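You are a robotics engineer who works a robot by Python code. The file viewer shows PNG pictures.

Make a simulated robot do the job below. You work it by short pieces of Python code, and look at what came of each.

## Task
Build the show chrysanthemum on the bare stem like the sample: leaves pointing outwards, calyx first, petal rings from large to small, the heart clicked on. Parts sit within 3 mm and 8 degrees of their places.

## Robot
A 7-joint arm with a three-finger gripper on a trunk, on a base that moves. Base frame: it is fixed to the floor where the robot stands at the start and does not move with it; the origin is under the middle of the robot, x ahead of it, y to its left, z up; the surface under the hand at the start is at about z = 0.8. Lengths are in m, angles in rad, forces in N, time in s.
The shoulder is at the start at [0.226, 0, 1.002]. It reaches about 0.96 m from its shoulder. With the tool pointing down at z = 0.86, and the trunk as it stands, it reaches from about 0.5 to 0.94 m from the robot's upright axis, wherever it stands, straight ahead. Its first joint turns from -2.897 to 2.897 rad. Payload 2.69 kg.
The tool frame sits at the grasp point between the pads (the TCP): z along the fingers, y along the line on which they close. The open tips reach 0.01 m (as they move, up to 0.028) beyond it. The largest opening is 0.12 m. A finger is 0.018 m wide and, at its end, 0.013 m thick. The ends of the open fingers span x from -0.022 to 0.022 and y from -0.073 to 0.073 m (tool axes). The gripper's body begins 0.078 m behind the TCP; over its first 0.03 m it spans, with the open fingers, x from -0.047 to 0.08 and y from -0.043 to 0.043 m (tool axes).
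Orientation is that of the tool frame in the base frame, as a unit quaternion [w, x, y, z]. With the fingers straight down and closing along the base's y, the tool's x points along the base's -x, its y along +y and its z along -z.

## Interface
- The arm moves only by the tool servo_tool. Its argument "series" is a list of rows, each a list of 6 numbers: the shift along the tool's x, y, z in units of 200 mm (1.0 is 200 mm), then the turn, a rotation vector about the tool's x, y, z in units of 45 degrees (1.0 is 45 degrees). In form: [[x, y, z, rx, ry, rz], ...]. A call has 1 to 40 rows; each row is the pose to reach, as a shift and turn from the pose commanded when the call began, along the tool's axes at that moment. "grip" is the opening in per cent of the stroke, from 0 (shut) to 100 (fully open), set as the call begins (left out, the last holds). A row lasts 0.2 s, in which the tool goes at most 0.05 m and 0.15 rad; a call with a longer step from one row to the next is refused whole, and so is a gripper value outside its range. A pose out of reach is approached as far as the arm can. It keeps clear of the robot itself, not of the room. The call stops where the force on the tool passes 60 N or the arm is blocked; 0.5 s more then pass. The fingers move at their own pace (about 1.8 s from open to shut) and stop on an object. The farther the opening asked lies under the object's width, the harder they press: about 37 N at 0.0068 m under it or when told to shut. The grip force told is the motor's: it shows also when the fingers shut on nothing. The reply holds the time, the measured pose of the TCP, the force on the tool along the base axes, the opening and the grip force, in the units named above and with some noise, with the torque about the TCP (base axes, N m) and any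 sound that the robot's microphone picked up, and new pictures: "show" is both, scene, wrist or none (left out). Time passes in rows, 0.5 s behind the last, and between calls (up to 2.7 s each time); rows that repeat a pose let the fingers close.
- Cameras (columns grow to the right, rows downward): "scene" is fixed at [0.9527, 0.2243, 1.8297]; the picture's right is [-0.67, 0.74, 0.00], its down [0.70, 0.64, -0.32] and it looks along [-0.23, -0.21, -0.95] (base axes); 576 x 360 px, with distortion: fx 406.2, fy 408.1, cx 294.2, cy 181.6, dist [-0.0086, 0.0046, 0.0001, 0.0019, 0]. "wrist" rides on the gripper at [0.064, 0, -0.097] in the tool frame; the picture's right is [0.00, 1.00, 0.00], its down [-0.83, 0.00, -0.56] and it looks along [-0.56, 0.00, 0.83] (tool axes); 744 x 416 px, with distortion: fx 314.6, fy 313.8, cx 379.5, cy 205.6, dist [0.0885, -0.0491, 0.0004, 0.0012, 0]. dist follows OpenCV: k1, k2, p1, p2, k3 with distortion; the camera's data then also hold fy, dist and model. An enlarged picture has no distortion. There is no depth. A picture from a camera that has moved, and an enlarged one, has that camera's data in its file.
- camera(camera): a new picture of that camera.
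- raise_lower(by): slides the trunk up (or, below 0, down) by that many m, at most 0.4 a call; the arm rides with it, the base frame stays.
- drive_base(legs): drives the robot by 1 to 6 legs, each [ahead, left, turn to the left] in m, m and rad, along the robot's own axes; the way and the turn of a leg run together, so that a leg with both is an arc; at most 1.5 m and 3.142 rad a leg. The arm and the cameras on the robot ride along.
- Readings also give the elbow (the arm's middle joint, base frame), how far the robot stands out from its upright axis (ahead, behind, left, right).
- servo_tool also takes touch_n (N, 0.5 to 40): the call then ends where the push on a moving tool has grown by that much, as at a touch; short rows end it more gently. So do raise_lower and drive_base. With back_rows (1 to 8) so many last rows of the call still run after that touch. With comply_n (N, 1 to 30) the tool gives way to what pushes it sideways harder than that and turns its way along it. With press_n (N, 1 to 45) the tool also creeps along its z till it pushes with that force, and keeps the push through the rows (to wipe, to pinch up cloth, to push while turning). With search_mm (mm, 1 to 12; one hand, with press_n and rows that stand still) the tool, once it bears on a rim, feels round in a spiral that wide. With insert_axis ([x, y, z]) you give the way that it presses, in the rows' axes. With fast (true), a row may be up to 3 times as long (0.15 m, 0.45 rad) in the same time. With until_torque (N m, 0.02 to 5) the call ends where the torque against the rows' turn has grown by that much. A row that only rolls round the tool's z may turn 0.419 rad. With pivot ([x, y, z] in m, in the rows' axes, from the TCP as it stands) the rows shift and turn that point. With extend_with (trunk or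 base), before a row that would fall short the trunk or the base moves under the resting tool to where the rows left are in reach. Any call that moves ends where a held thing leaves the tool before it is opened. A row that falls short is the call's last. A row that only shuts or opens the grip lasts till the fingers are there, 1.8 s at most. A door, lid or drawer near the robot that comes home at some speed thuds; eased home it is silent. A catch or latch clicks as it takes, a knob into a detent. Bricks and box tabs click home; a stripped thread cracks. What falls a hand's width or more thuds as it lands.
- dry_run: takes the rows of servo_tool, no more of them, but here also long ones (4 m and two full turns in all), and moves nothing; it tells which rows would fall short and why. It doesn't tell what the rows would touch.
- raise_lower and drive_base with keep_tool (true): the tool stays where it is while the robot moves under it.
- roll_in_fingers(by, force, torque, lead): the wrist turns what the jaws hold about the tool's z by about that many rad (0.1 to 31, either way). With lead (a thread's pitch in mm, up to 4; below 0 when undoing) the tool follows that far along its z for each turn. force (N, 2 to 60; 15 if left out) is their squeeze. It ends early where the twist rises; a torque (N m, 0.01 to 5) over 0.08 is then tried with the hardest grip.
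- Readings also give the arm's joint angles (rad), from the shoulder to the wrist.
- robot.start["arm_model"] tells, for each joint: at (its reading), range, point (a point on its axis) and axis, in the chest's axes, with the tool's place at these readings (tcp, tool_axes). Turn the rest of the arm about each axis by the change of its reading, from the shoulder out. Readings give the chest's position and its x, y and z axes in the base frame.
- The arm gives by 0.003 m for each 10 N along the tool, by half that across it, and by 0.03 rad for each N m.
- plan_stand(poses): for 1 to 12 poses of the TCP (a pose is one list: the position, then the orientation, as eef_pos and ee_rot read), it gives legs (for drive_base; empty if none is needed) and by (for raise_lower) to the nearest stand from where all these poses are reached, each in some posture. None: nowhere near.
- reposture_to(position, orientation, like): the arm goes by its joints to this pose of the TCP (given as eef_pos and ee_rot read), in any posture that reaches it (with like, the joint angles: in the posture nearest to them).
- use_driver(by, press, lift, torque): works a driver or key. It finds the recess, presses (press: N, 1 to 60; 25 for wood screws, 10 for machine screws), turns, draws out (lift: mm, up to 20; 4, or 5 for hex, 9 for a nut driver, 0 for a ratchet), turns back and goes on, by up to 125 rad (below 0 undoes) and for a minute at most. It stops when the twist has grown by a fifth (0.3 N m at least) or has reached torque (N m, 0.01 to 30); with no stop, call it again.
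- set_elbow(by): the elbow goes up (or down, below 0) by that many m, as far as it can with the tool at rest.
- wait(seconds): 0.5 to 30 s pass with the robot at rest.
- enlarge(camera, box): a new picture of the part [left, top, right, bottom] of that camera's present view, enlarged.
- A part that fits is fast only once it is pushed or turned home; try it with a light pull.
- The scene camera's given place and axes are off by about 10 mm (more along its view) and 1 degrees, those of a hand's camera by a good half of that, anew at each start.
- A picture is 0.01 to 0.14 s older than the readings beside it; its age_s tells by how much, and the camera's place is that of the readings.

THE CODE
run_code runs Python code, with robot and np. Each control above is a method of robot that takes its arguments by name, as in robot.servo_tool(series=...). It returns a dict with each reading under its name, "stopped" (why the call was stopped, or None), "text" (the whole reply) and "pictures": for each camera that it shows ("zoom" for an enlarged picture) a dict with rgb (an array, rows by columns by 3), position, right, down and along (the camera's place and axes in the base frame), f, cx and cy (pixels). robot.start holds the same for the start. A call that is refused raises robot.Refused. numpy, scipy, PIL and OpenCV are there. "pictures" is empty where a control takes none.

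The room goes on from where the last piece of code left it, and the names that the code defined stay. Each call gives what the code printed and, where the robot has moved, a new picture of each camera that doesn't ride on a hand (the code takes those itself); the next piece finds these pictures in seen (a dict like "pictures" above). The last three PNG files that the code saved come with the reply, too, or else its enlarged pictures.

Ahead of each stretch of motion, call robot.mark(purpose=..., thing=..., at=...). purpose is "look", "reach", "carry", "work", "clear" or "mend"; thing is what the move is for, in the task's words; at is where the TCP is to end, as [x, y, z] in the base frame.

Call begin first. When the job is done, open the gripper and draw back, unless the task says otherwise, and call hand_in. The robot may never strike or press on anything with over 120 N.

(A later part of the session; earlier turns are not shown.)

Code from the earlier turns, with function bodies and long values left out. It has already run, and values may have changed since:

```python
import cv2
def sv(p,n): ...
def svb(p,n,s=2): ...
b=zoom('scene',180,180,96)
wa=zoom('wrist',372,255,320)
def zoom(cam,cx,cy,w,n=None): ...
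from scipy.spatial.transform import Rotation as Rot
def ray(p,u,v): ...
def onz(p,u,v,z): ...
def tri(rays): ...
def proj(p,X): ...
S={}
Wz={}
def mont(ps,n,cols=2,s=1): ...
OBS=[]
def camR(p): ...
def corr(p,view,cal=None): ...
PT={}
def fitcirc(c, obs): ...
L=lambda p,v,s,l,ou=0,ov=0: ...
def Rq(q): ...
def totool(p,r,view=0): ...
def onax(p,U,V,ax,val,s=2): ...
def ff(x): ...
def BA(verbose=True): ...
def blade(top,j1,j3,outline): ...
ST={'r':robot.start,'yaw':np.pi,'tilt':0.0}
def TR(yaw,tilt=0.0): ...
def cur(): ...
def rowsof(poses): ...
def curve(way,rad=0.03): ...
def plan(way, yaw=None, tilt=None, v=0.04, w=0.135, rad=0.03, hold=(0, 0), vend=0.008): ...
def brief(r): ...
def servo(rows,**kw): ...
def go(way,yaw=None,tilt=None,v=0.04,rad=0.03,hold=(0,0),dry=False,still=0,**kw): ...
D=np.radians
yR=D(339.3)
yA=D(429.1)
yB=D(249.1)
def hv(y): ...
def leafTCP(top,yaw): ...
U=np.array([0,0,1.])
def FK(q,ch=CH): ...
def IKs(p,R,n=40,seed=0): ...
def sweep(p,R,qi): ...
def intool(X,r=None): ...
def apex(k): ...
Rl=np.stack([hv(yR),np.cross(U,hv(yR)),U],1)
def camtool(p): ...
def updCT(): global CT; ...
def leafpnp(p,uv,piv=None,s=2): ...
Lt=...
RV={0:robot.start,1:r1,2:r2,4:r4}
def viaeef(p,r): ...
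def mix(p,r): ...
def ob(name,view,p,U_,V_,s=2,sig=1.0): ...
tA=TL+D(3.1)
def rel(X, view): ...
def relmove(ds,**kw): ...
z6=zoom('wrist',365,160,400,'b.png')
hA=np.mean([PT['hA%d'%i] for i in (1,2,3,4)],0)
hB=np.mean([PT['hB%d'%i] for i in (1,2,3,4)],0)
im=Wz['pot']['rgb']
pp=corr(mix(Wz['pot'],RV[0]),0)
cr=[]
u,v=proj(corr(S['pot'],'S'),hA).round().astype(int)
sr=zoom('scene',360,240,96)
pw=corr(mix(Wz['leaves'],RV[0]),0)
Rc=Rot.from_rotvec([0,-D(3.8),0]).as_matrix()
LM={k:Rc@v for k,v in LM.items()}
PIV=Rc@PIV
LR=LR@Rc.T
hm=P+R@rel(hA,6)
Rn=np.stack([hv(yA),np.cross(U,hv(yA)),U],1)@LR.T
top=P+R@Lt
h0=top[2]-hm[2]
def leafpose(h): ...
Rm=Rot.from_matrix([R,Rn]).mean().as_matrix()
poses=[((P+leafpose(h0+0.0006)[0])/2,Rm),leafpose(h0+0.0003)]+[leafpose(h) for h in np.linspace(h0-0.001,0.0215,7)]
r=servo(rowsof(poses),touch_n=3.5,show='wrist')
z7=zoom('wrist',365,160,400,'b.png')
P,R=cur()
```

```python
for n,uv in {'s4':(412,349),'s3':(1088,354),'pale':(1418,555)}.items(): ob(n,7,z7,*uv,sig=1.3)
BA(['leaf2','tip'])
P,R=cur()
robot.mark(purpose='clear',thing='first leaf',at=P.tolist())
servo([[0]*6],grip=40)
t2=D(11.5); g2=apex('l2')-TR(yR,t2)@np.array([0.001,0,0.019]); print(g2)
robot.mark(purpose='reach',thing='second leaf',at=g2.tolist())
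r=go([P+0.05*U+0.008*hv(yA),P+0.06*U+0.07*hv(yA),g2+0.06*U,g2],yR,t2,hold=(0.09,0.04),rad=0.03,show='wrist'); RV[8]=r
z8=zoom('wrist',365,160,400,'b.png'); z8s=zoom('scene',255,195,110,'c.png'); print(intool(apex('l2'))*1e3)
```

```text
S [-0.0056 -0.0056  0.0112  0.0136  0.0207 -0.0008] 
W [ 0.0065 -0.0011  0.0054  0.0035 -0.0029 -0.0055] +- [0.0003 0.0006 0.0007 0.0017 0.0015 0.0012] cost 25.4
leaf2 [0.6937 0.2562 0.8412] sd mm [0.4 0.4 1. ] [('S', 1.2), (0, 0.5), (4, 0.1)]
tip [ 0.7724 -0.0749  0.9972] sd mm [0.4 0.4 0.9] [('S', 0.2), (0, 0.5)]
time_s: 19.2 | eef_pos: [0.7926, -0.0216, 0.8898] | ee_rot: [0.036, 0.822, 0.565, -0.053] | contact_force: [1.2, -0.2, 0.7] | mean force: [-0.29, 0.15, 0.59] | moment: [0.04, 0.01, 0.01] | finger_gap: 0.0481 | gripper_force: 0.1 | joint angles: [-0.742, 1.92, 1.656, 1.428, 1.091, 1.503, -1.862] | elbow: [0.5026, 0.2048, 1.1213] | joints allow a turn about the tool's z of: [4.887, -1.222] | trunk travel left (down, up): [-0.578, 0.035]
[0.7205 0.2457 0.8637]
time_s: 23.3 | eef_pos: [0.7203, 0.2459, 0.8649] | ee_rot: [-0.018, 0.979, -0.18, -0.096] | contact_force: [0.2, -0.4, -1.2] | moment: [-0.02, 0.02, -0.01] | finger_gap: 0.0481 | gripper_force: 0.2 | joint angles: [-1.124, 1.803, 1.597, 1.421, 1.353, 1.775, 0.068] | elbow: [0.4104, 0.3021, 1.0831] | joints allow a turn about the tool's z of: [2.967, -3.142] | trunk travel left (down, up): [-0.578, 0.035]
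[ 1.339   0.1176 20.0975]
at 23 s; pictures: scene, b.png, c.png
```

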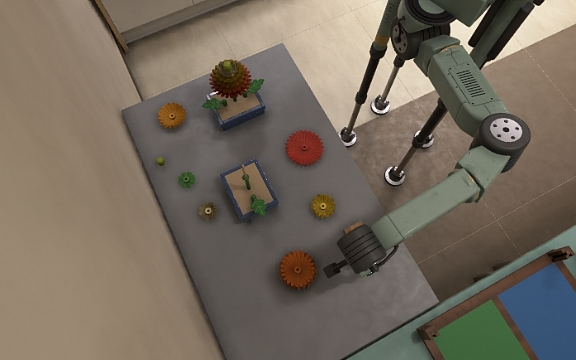

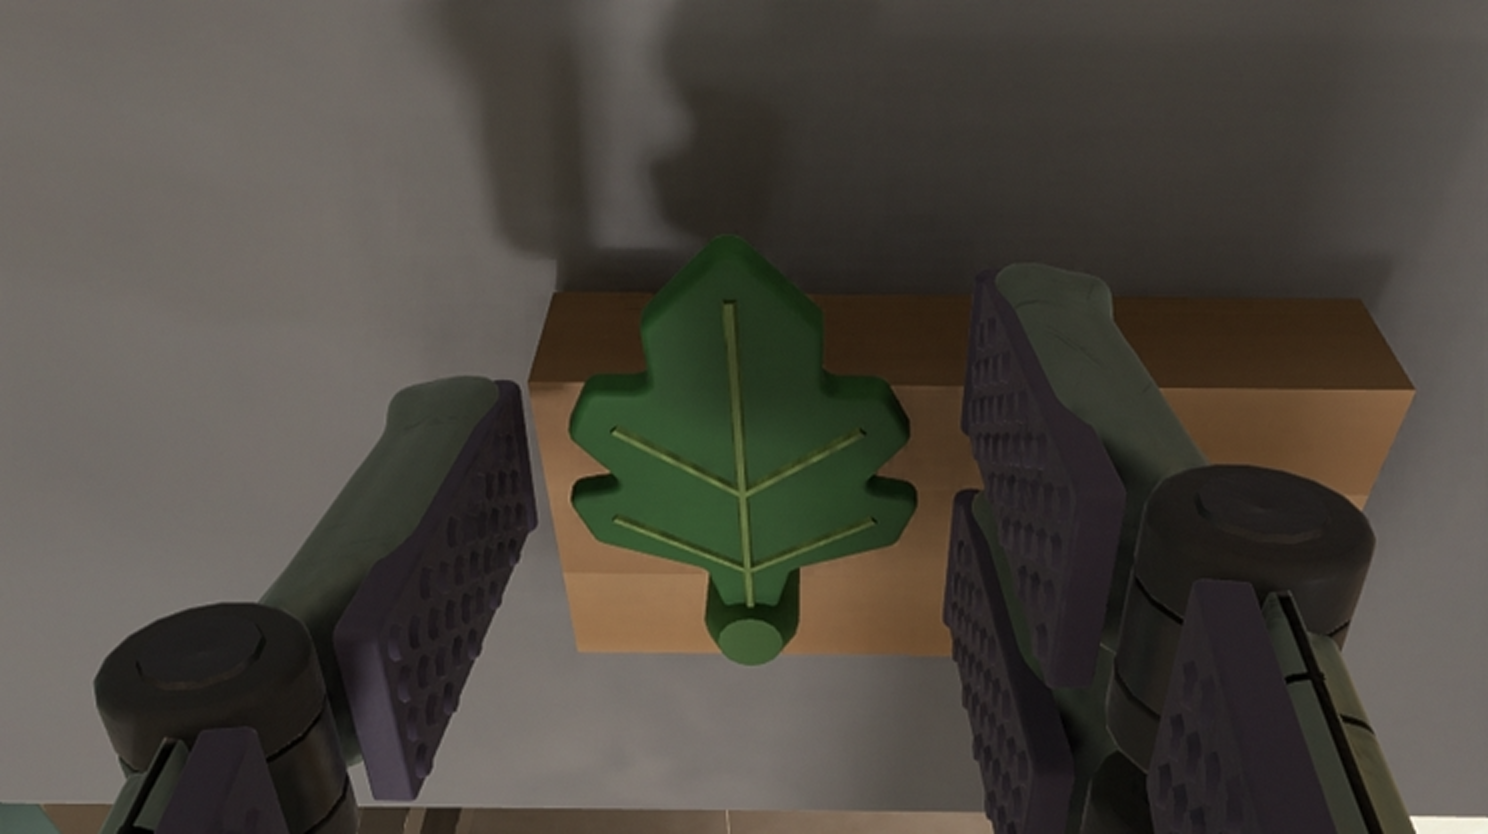

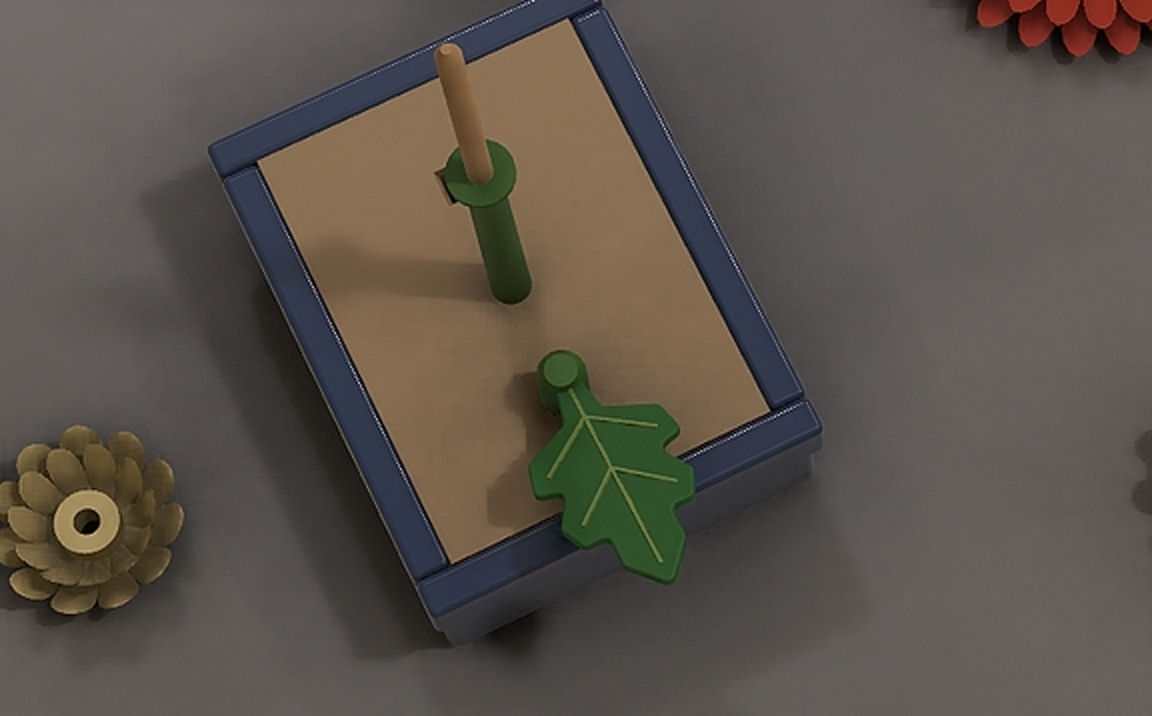

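```python
TL=t2
for n,uv in {'leaf2':(750.5,641.5),'l2j1':(748,572),'l2j2':(743,497),'l2j3':(729,304),'blk2':(579,651),'blk3':(1413,390),'blk3b':(1361,300)}.items(): ob(n,8,z8,*uv,sig=1)
BA(['leaf2'])
Lt,LR=leafpnp(z8,{'top':(750.5,641.5),'j1':(748,572),'j2':(743,497),'j3':(729,304),'a':(615,519),'b':(613,431),'c':(876,522),'d':(864,433)})
piv=Lt+LR@PIV
r=servo([[0]*6],grip=25)
assert 0.034<r['finger_gap']<0.038
P,R=cur(); ax=(R@LR)[:,2]; print(ax)
hB=np.mean([PT['hB%d'%i] for i in (1,2,3,4)],0)
tB=t2-np.arcsin(ax@hv(yR)); print(np.degrees(tB))
pB=hB+0.022*U-TR(yB,tB)@Lt; side=hv(yB-np.pi/2); print(pB,side)
robot.mark(purpose='carry',thing='second leaf',at=pB.tolist())
poses=[(P+h*ax,R) for h in (0.003,0.008,0.015)]
ST['r']=dict(r,eef_pos=list(poses[-1][0]))
W1=np.r_[PT['tip'][:2],0.935]+0.11*side; W2=pB+0.012*hv(yB)+0.085*side; W2[2]=0.93
more,_,_=plan([P+0.07*ax,W1,W2,pB+0.026*U],yB,tB,hold=(0.03,0.17),rad=0.04)
ST['r']=r
r=servo(rowsof(poses+more),show='wrist'); ST['yaw']=yB; ST['tilt']=tB; RV[9]=r
svb(r['pictures']['wrist'],'a.png'); z9=zoom('wrist',365,160,400,'b.png')
```

```text
S [-0.0054 -0.0058  0.0106  0.0134  0.0206 -0.0017] 
W [ 0.0064 -0.0012  0.005   0.0026 -0.0022 -0.0063] +- [0.0003 0.0006 0.0007 0.0017 0.0015 0.0012] cost 32.3
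leaf2 [0.6934 0.2563 0.8418] sd mm [0.4 0.4 0.9] [('S', 1.4), (0, 0.7), (4, 0.3), (8, 0.7)]
pivot [ 1.1146  0.2426 17.8444] rot deg [-0.1829  4.41    0.1291] sd [0.3429 0.2571 0.144 ] cost 5.7
time_s: 24.3 | eef_pos: [0.7202, 0.2458, 0.8649] | ee_rot: [-0.018, 0.979, -0.18, -0.096] | contact_force: [-0.4, -0.5, 0.0] | mean force: [0.02, 0.03, -0.04] | moment: [0.0, -0.01, 0.04] | finger_gap: 0.0364 | gripper_force: 24.6 | joint angles: [-1.124, 1.803, 1.597, 1.421, 1.353, 1.775, 0.068] | elbow: [0.4081, 0.299, 1.0837] | joints allow a turn about the tool's z of: [2.967, -3.142] | trunk travel left (down, up): [-0.578, 0.035]
[ 0.068  -0.0231  0.9974]
7.3817425908840555
[ 0.7522 -0.1281  0.8886] [-0.9342  0.3567  0.    ]
time_s: 29.3 | eef_pos: [0.754, -0.1275, 0.9129] | ee_rot: [0.053, -0.569, 0.82, 0.039] | contact_force: [-0.1, 0.0, 0.3] | moment: [0.02, -0.01, 0.0] | finger_gap: 0.0364 | gripper_force: 25.0 | joint angles: [-0.518, 1.859, 1.487, 1.564, 1.381, 1.742, 0.871] | elbow: [0.5421, 0.1409, 1.1059] | joints allow a turn about the tool's z of: [2.094, -3.84] | trunk travel left (down, up): [-0.578, 0.035]
at 29 s; pictures: scene, a.png, b.png
```

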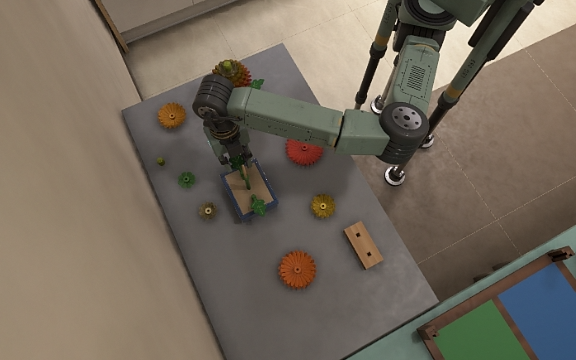

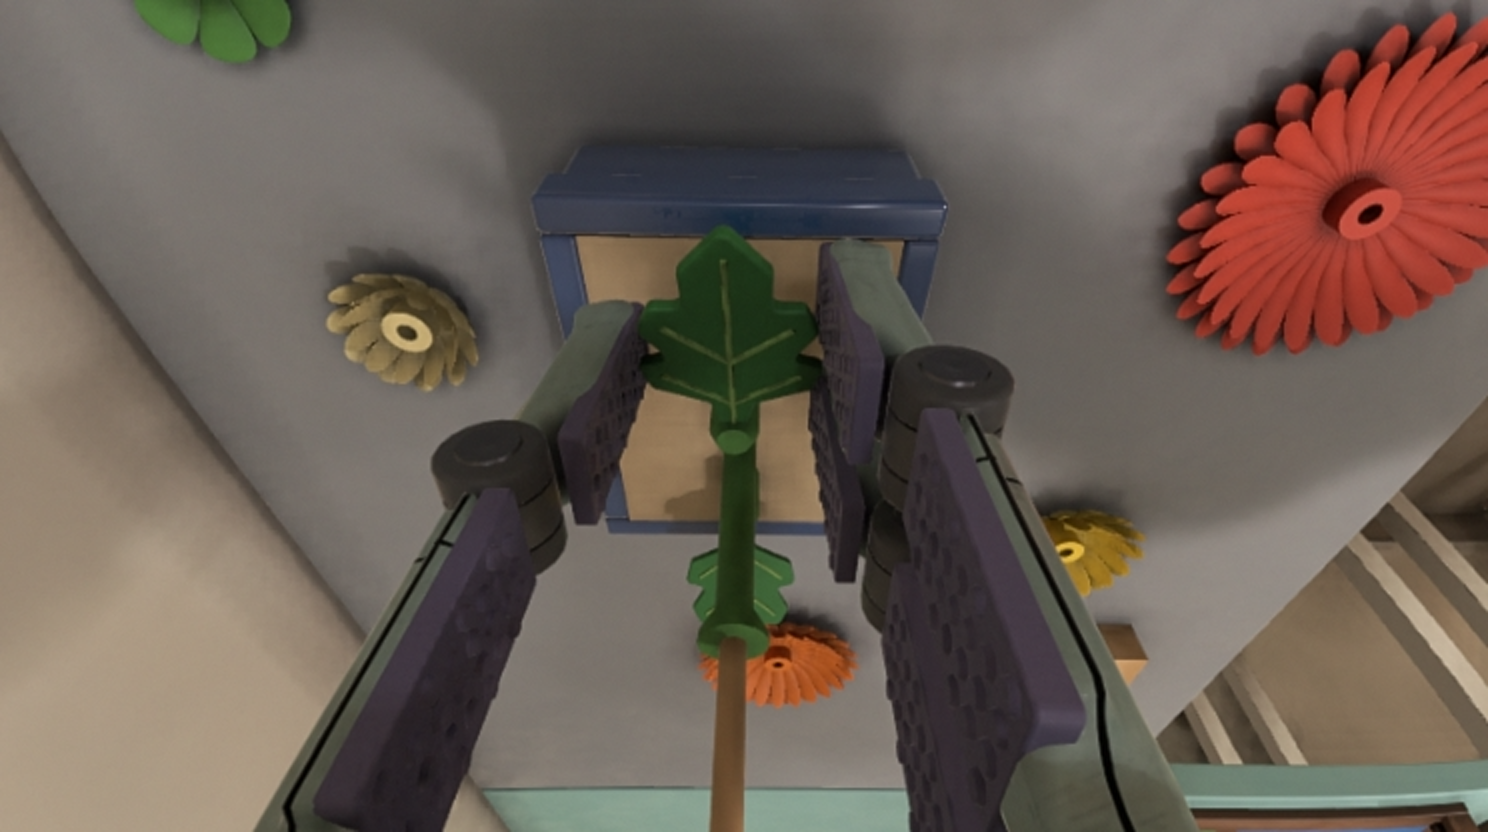

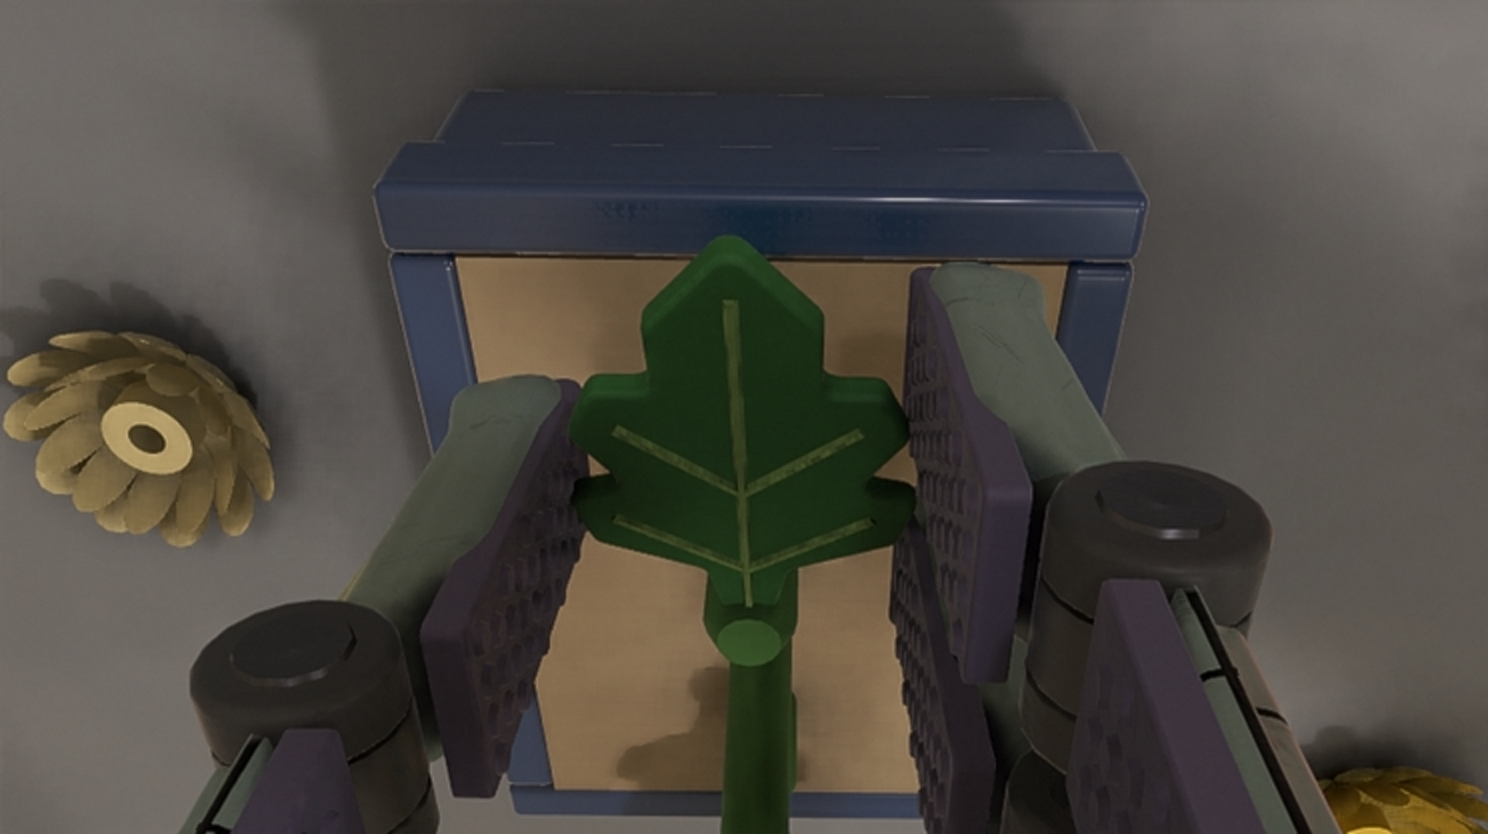

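```python
for n,uv in {'s2':(455,256),'s1':(1067,266),'s3':(554,789),'pale':(146.5,438)}.items(): ob(n,9,z9,*uv,sig=1.3)
v9=RV[9]['pictures']['wrist']
for n,uv in {'red':(1370.5,213),'orange':(778.5,664.5),'yellow':(1069,552),'collar':(733,642)}.items(): ob(n,9,v9,*uv,2,0.8)
BA(['tip','s1','s2','s3','red','orange','yellow','pale','calyx','heart','amber'])
Lt,LR=leafpnp(z9,{'top':(748.5,641.5),'j1':(746.5,572),'j2':(742,496),'j3':(730,303),'a':(614,518),'b':(614,430),'c':(875,522),'d':(863,433)},piv)
hB=np.mean([PT['hB%d'%i] for i in (1,2,3,4)],0)
P,R=cur()
for dd in (0.022,0.038): print('hole - peg point (base axes)',R@(rel(hB,9)-(Lt-dd*LR[:,2]))*1e3, (hB-P-R@(Lt-dd*LR[:,2]))*1e3)
print((R@LR)[:,2], np.degrees(np.arctan2(*(R@LR)[1::-1,0])))
z9s=zoom('scene',240,165,96); svb(z9s,'c.png',3)
```

```text
S [-0.0048 -0.0056  0.0106  0.0137  0.0199 -0.0022] 
W [ 0.0066 -0.0012  0.005   0.0024 -0.0022 -0.0061] +- [0.0003 0.0006 0.0007 0.0014 0.0013 0.0011] cost 38.0
amber [ 0.7597 -0.3898  0.8093] sd mm [0.8 0.9 0.9] [('S', 0.0)]
calyx [ 0.8603 -0.2236  0.8093] sd mm [0.5 0.5 0.9] [('S', 0.2), (0, 0.1)]
heart [ 0.8716 -0.3113  0.8168] sd mm [1.  1.2 1.8] [('S', 0.3), (0, 0.3)]
orange [0.8368 0.15   0.8093] sd mm [0.4 0.4 0.9] [('S', 0.6), (0, 0.7), (9, 0.5)]
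pale [ 0.8807 -0.1186  0.8094] sd mm [0.4 0.4 0.9] [('S', 0.5), (0, 0.4), (5, 0.4), (6, 0.2), (7, 0.3), (9, 0.3)]
red [ 0.5811 -0.0543  0.8092] sd mm [0.3 0.3 0.9] [('S', 0.0), (0, 0.2), (5, 0.7), (9, 0.4)]
s1 [ 0.7133 -0.1124  0.8434] sd mm [0.3 0.3 0.9] [('S', 0.3), (0, 0.2), (5, 0.1), (6, 0.5), (9, 0.4)]
s2 [ 0.7917 -0.1425  0.8434] sd mm [0.4 0.4 0.9] [('S', 0.1), (0, 0.2), (9, 0.2)]
s3 [ 0.8321 -0.0365  0.8435] sd mm [0.3 0.3 0.9] [('S', 0.5), (0, 1.0), (5, 0.7), (6, 0.2), (7, 0.2), (9, 0.9)]
tip [ 0.7726 -0.0747  0.9977] sd mm [0.4 0.3 0.9] [('S', 0.2), (0, 0.6)]
yellow [0.672  0.0912 0.8094] sd mm [0.3 0.2 0.9] [('S', 0.2), (0, 0.6), (1, 0.4), (2, 0.3), (4, 0.4), (9, 2.0)]
pivot [ 1.0349  0.2998 18.0633] rot deg [-0.1513  4.5991 -0.2072] sd [0.3438 0.22   0.1435] cost 6.2
hole - peg point (base axes) [ -1.2475  -1.5307 -23.3544] [ -1.501   -1.1859 -24.1692]
hole - peg point (base axes) [-1.218  -1.7326 -7.3557] [-1.4716 -1.3878 -8.1705]
[ 0.0018 -0.0126  0.9999] -110.68789304362745
at 29 s; pictures: c.png
```

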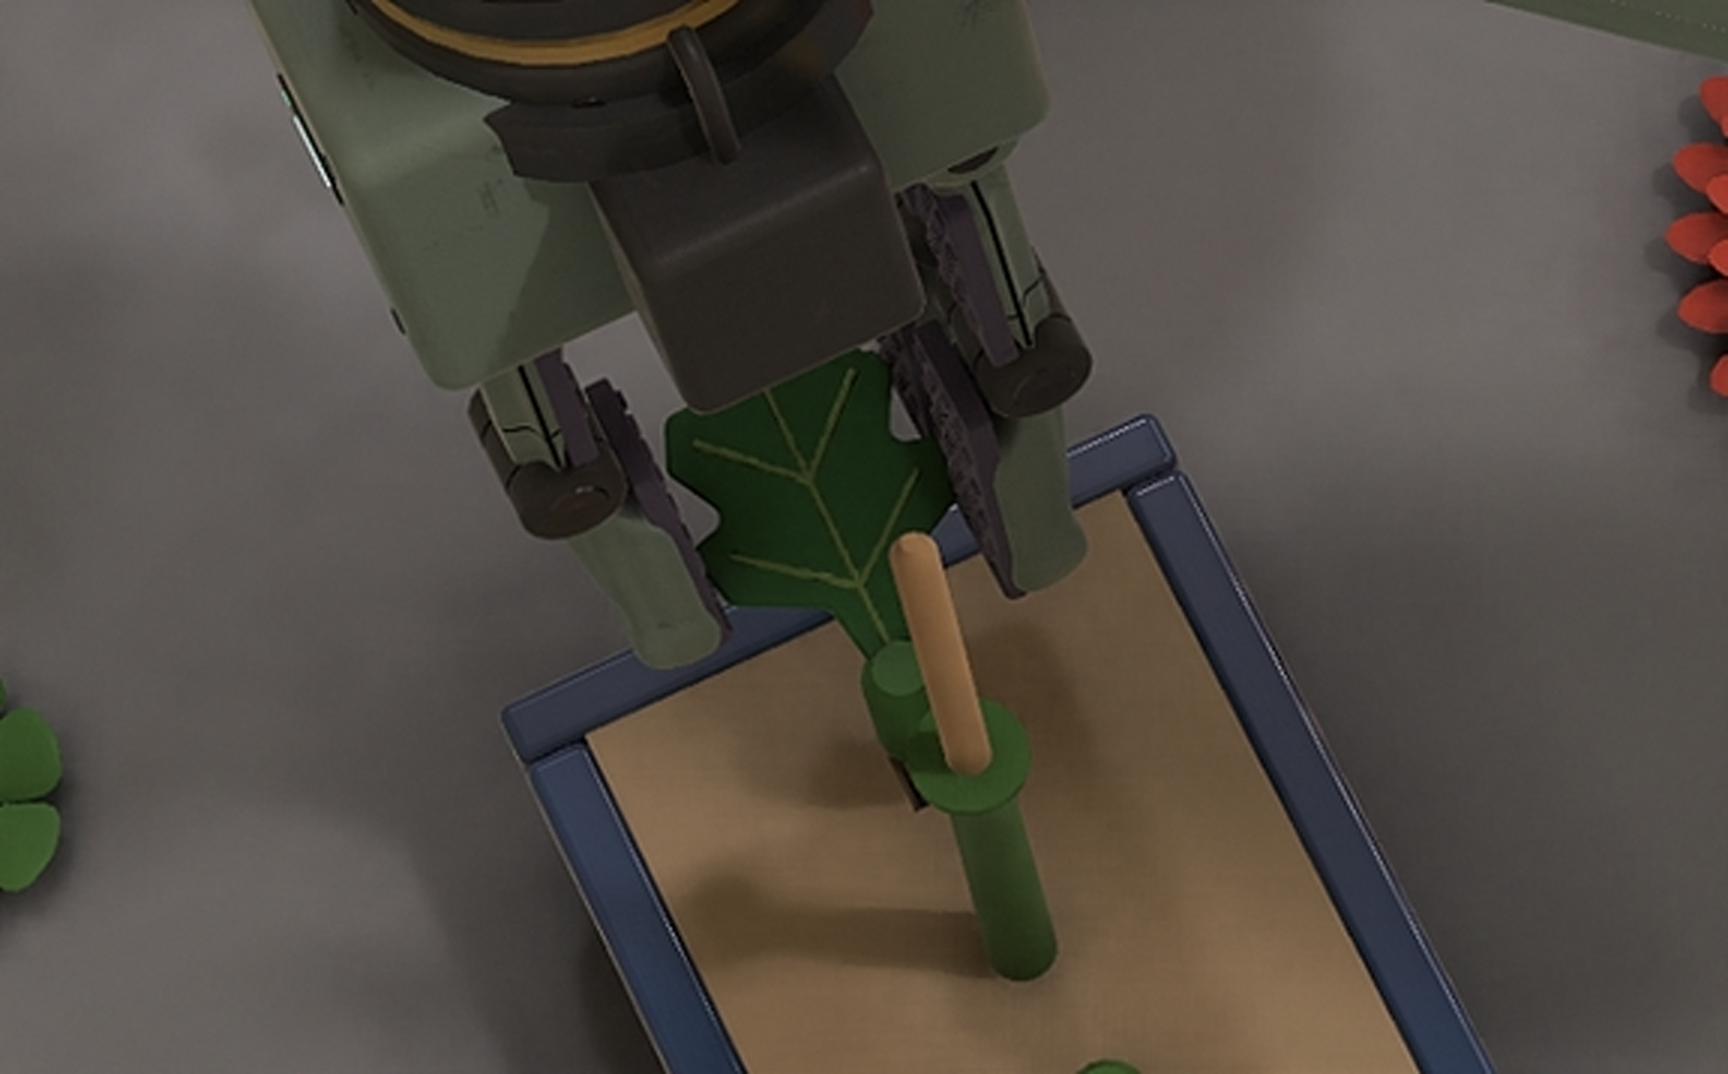

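```python
r=relmove([(-0.8,-1.1,-1.5),(-1.2,-1.6,-4)]+[(-1.2,-1.5,-z) for z in (7,10,13,16,19,21.5,23,24.2)],touch_n=3.5,show='wrist'); RV[10]=r
z10=zoom('wrist',365,160,400,'b.png'); P,R=cur(); print((P+R@Lt-hB)*1e3); z10s=zoom('scene',240,165,96,'c.png')
```

```text
time_s: 31.6 | eef_pos: [0.7527, -0.1297, 0.888] | ee_rot: [0.054, -0.569, 0.82, 0.039] | contact_force: [0.7, -0.4, 2.6] | moment: [0.04, -0.04, -0.01] | finger_gap: 0.0364 | gripper_force: 25.2 | joint angles: [-0.522, 1.831, 1.513, 1.593, 1.407, 1.709, 0.852] | elbow: [0.5446, 0.1444, 1.0943] | joints allow a turn about the tool's z of: [2.094, -3.84] | trunk travel left (down, up): [-0.578, 0.035]
[ 0.2817 -1.266  21.3124]
at 32 s; pictures: scene, b.png, c.png
```

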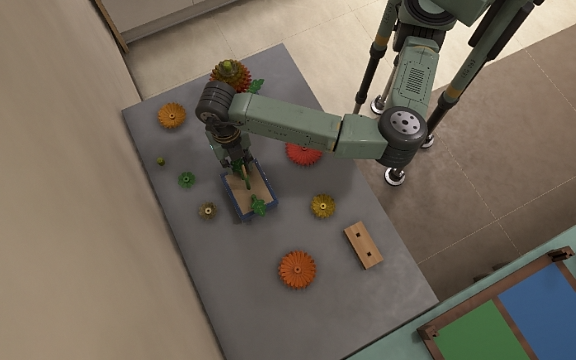

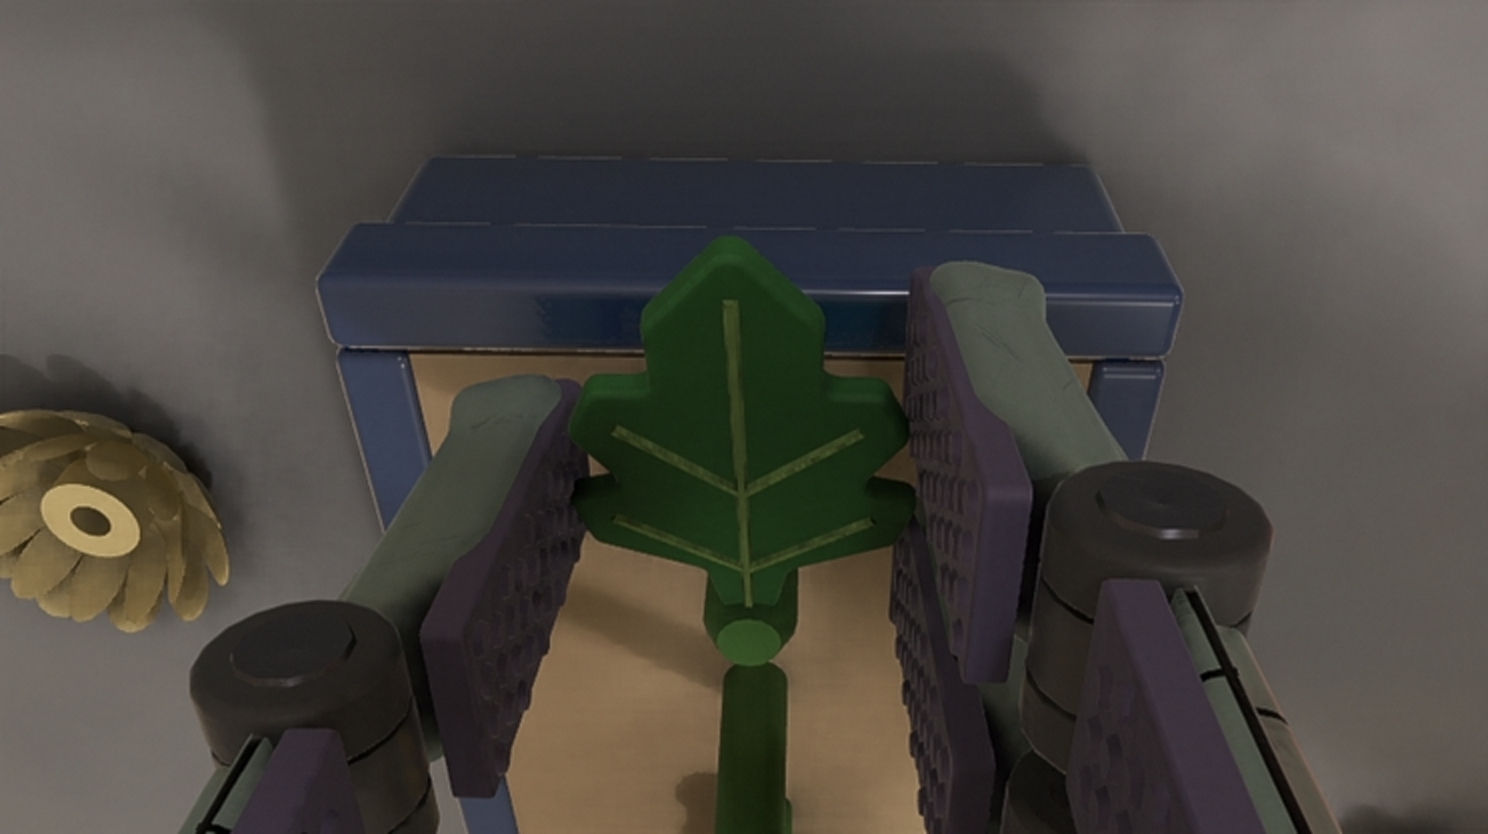

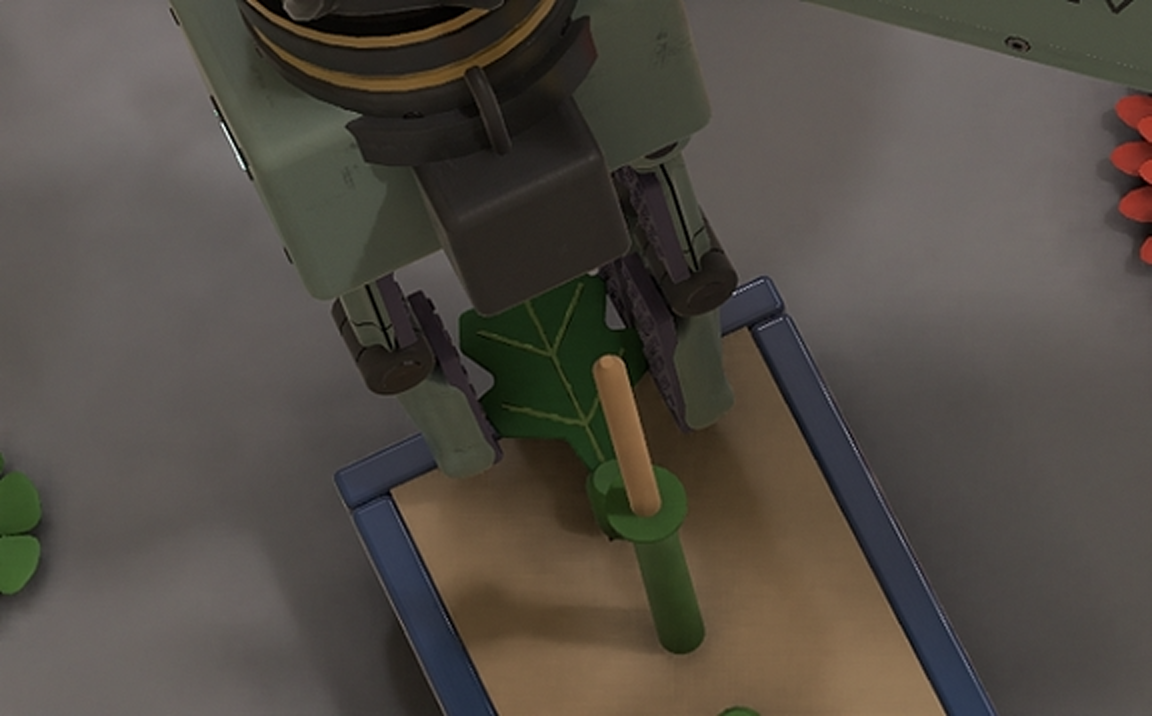

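```python
for n,uv in {'s2':(409,353),'s1':(1091,363),'pale':(91,520.5)}.items(): ob(n,10,z10,*uv,sig=1.3)
BA(['tip'])
nrm=hv(yR); zt=PT['blk1b'][2]; print('table',zt)
pw=corr(mix(wa,RV[0]),0)
for uv in [(0,522),(700,697),(1230,832)]: print(onax(pw,*uv,2,zt)@nrm)
pb=corr(b,'S')
for uv in [(70,0),(372,715),(48,0),(350,715)]: print(onax(pb,*uv,2,zt)@nrm)
for k in ['calyx','heart','pale','amber','orange']: print(k,PT[k]@nrm)
zoom('scene',150,130,200,'a.png');
```

```text
S [-0.0049 -0.0056  0.0104  0.0138  0.0199 -0.0022] 
W [ 0.0066 -0.0012  0.0051  0.0025 -0.0023 -0.006 ] +- [0.0003 0.0006 0.0007 0.0014 0.0013 0.0011] cost 39.2
tip [ 0.7726 -0.0748  0.9975] sd mm [0.4 0.3 0.9] [('S', 0.2), (0, 0.6)]
table 0.7987486588669394
0.968242321220994
0.9680332612621745
0.9694184407242256
0.9702704093961175
0.9703049324779198
0.9747142001296986
0.9745315672351864
calyx 0.8838350782894266
heart 0.9254698416707297
pale 0.8658456140692208
amber 0.8484518361225948
orange 0.7297677881353669
at 32 s; pictures: a.png
```

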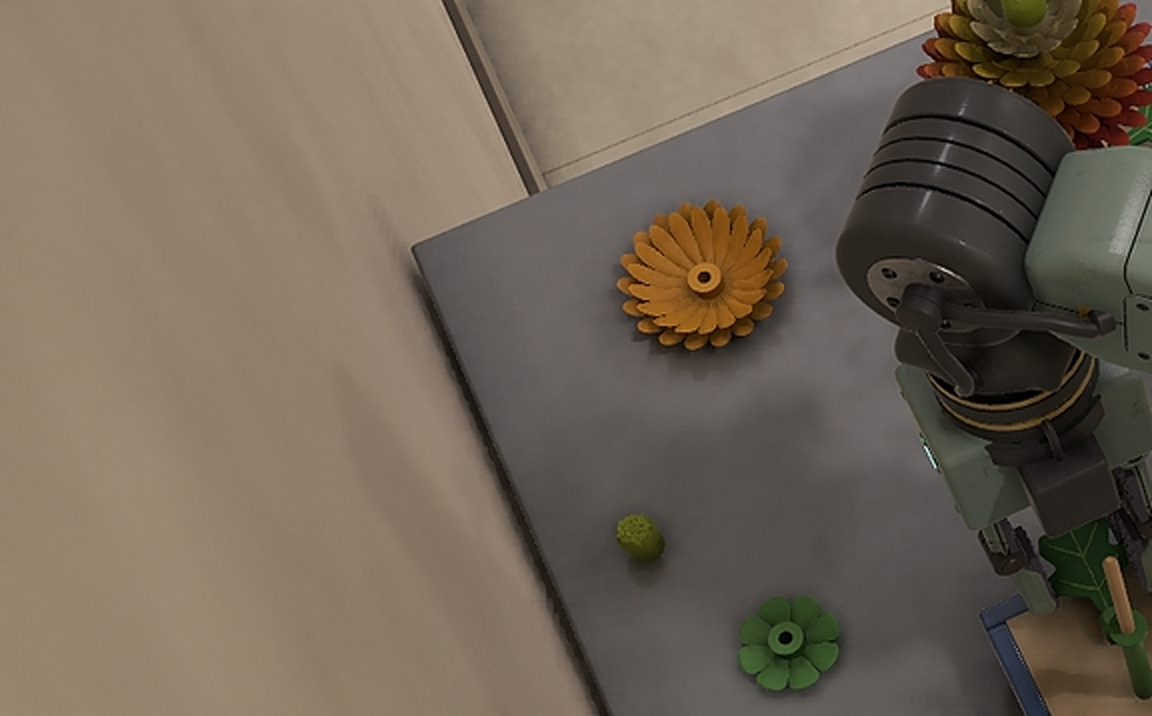

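```python
sw=zoom('scene',150,130,200); ps=corr(sw,'S')
for uv,z in [((467,0),0),((548,188),0),((442,0),0.07),((530,196),0.07)]: print(onax(ps,*uv,2,z)@nrm)
P,R=cur()
robot.mark(purpose='clear',thing='second leaf',at=P.tolist())
servo([[0]*6],grip=38)
gc=PT['calyx']+(0.028-0.0055)*U
robot.mark(purpose='reach',thing='calyx',at=gc.tolist())
r=go([P+0.045*U+0.006*hv(yB),gc+0.095*U,gc+0.022*U],yB,0,hold=(0.04,0.03),rad=0.03,show='wrist'); RV[11]=r
svb(r['pictures']['wrist'],'a.png'); z11=zoom('wrist',365,160,400,'b.png'); z11s=zoom('scene',245,180,130,'c.png'); print(intool(PT['calyx'])*1e3)
```

```text
0.9650342643866159
0.9676126303258792
0.9786696237012801
0.9779653834265432
time_s: 32.4 | eef_pos: [0.752, -0.1289, 0.8882] | ee_rot: [0.054, -0.569, 0.82, 0.038] | contact_force: [-0.5, 0.1, 0.1] | mean force: [-0.11, 0.25, 0.74] | moment: [0.01, -0.03, -0.02] | finger_gap: 0.046 | gripper_force: 0.1 | joint angles: [-0.522, 1.829, 1.515, 1.595, 1.408, 1.709, 0.852] | elbow: [0.5446, 0.1444, 1.0943] | joints allow a turn about the tool's z of: [2.094, -3.84] | trunk travel left (down, up): [-0.578, 0.035]
time_s: 34.6 | eef_pos: [0.8605, -0.2244, 0.8537] | ee_rot: [-0.002, -0.566, 0.824, 0.0] | contact_force: [0.2, -0.3, 0.8] | moment: [0.02, 0.01, 0.01] | finger_gap: 0.046 | gripper_force: 0.1 | joint angles: [-0.113, 1.719, 1.581, 0.897, 1.443, 1.655, 1.15] | elbow: [0.5844, 0.0033, 1.0578] | joints allow a turn about the tool's z of: [1.745, -4.189] | trunk travel left (down, up): [-0.578, 0.035]
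[-0.6163  0.3359 44.62  ]
at 35 s; pictures: scene, a.png, b.png, c.png
```

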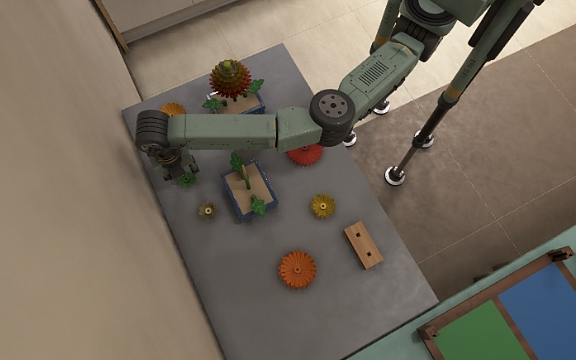

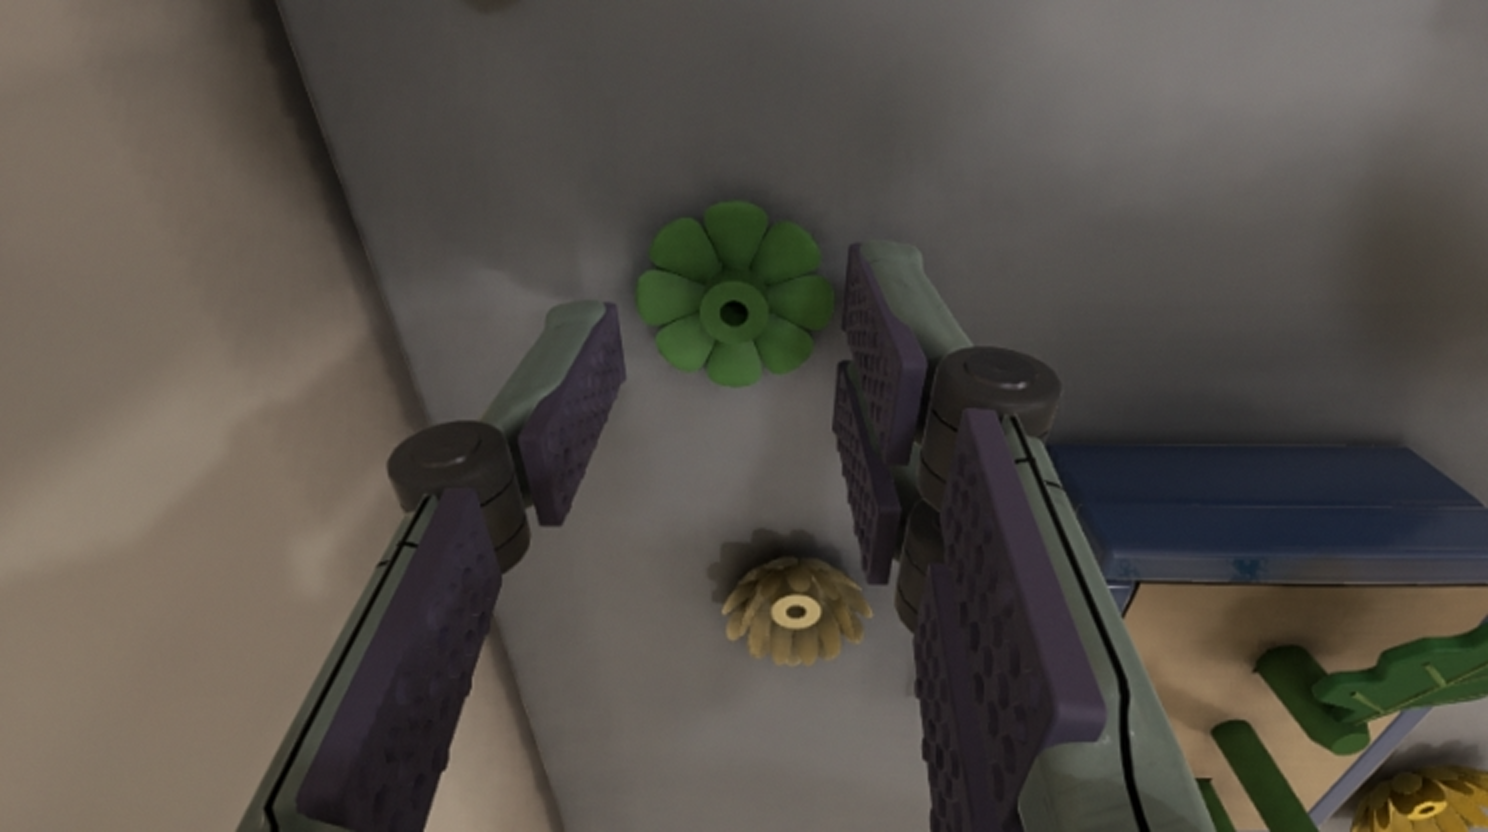

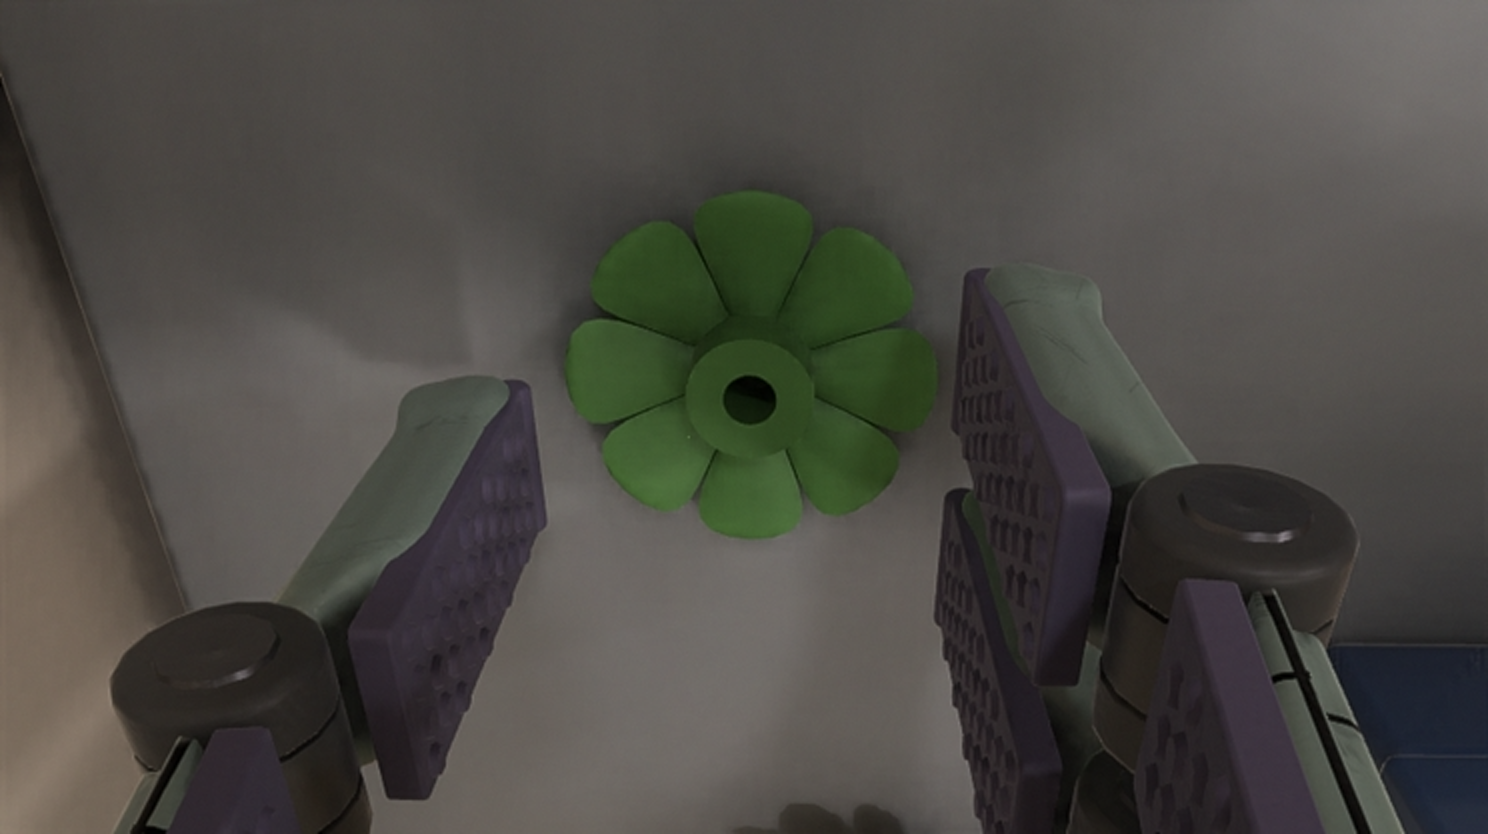

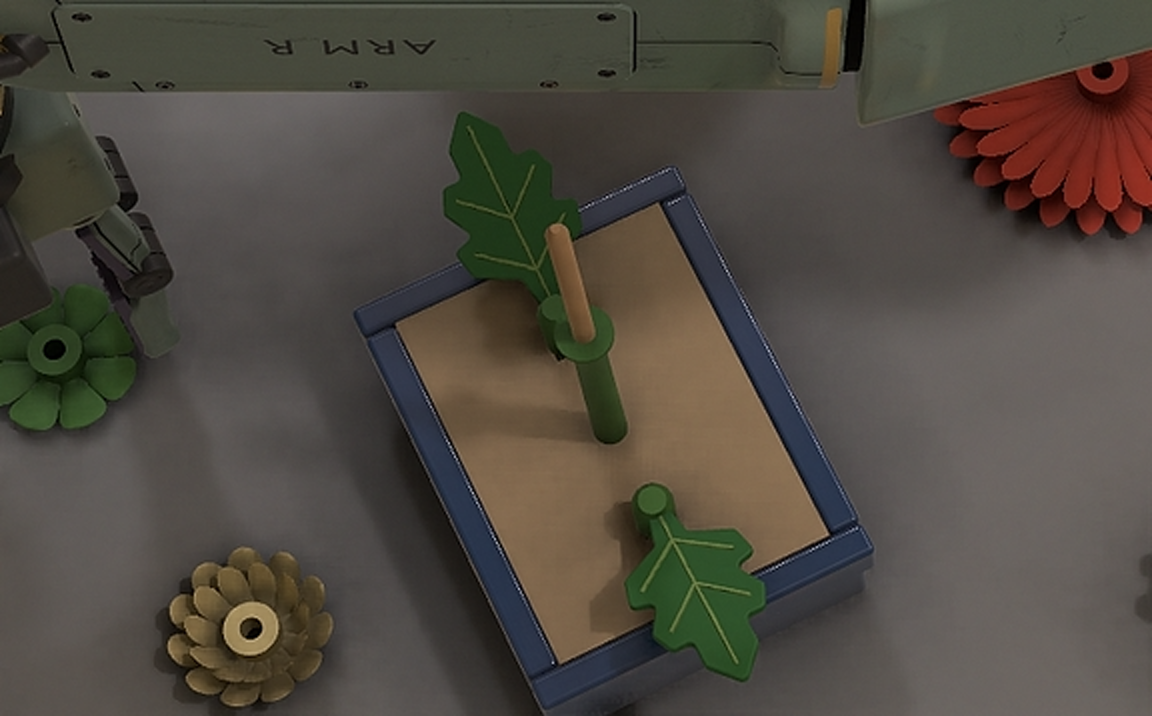

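```python
v=RV[11]['pictures']['wrist']; ob('calyx',11,z11,749.5,399.5); ob('pale',11,v,796,612,2,0.7); ob('s2',11,v,1140,583,2,1)
BA(['calyx','tip']); c=rel(PT['calyx'],11); print(c*1e3)
P,R=cur(); d=R@(c-np.array([0,0.0005,0.0225]))*1e3; print(d)
r=relmove([d*[1,1,0]*min(1,2*f)+d*[0,0,f] for f in (0.2,0.42,0.64,0.82,0.94,1)],grip=22,touch_n=3,show='wrist'); RV[12]=r
z12=zoom('wrist',365,170,300,'a.png')
if not r['stopped']:
    r=servo([[0]*6],grip=8,show='wrist'); RV[13]=r
    z13=zoom('wrist',365,170,300,'b.png'); zoom('scene',180,170,96,'c.png')
```

```text
S [-0.0047 -0.0056  0.0102  0.0137  0.0196 -0.0023] 
W [ 0.0066 -0.0012  0.005   0.0026 -0.0022 -0.0061] +- [0.0003 0.0006 0.0007 0.0014 0.0012 0.001 ] cost 39.4
calyx [ 0.8604 -0.2239  0.809 ] sd mm [0.4 0.4 0.9] [('S', 0.2), (0, 0.2), (11, 0.1)]
tip [ 0.7727 -0.0748  0.9976] sd mm [0.3 0.3 0.9] [('S', 0.2), (0, 0.6)]
[ 0.2195 -0.0376 43.9966]
[  0.3521  -0.4465 -21.4969]
time_s: 36.6 | eef_pos: [0.8616, -0.2244, 0.8343] | ee_rot: [-0.002, -0.567, 0.824, 0.0] | contact_force: [-0.1, 0.6, 0.2] | moment: [-0.01, 0.01, -0.02] | finger_gap: 0.0259 | gripper_force: 0.1 | joint angles: [-0.117, 1.695, 1.593, 0.908, 1.456, 1.628, 1.145] | elbow: [0.5849, 0.0064, 1.044] | joints allow a turn about the tool's z of: [1.745, -4.189] | trunk travel left (down, up): [-0.578, 0.035] | stopped in row 6: the force on the tool changed by as much as was asked; the commanded pose now lies on the row's line, as far along as the tool got
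at 37 s; pictures: scene, a.png
```

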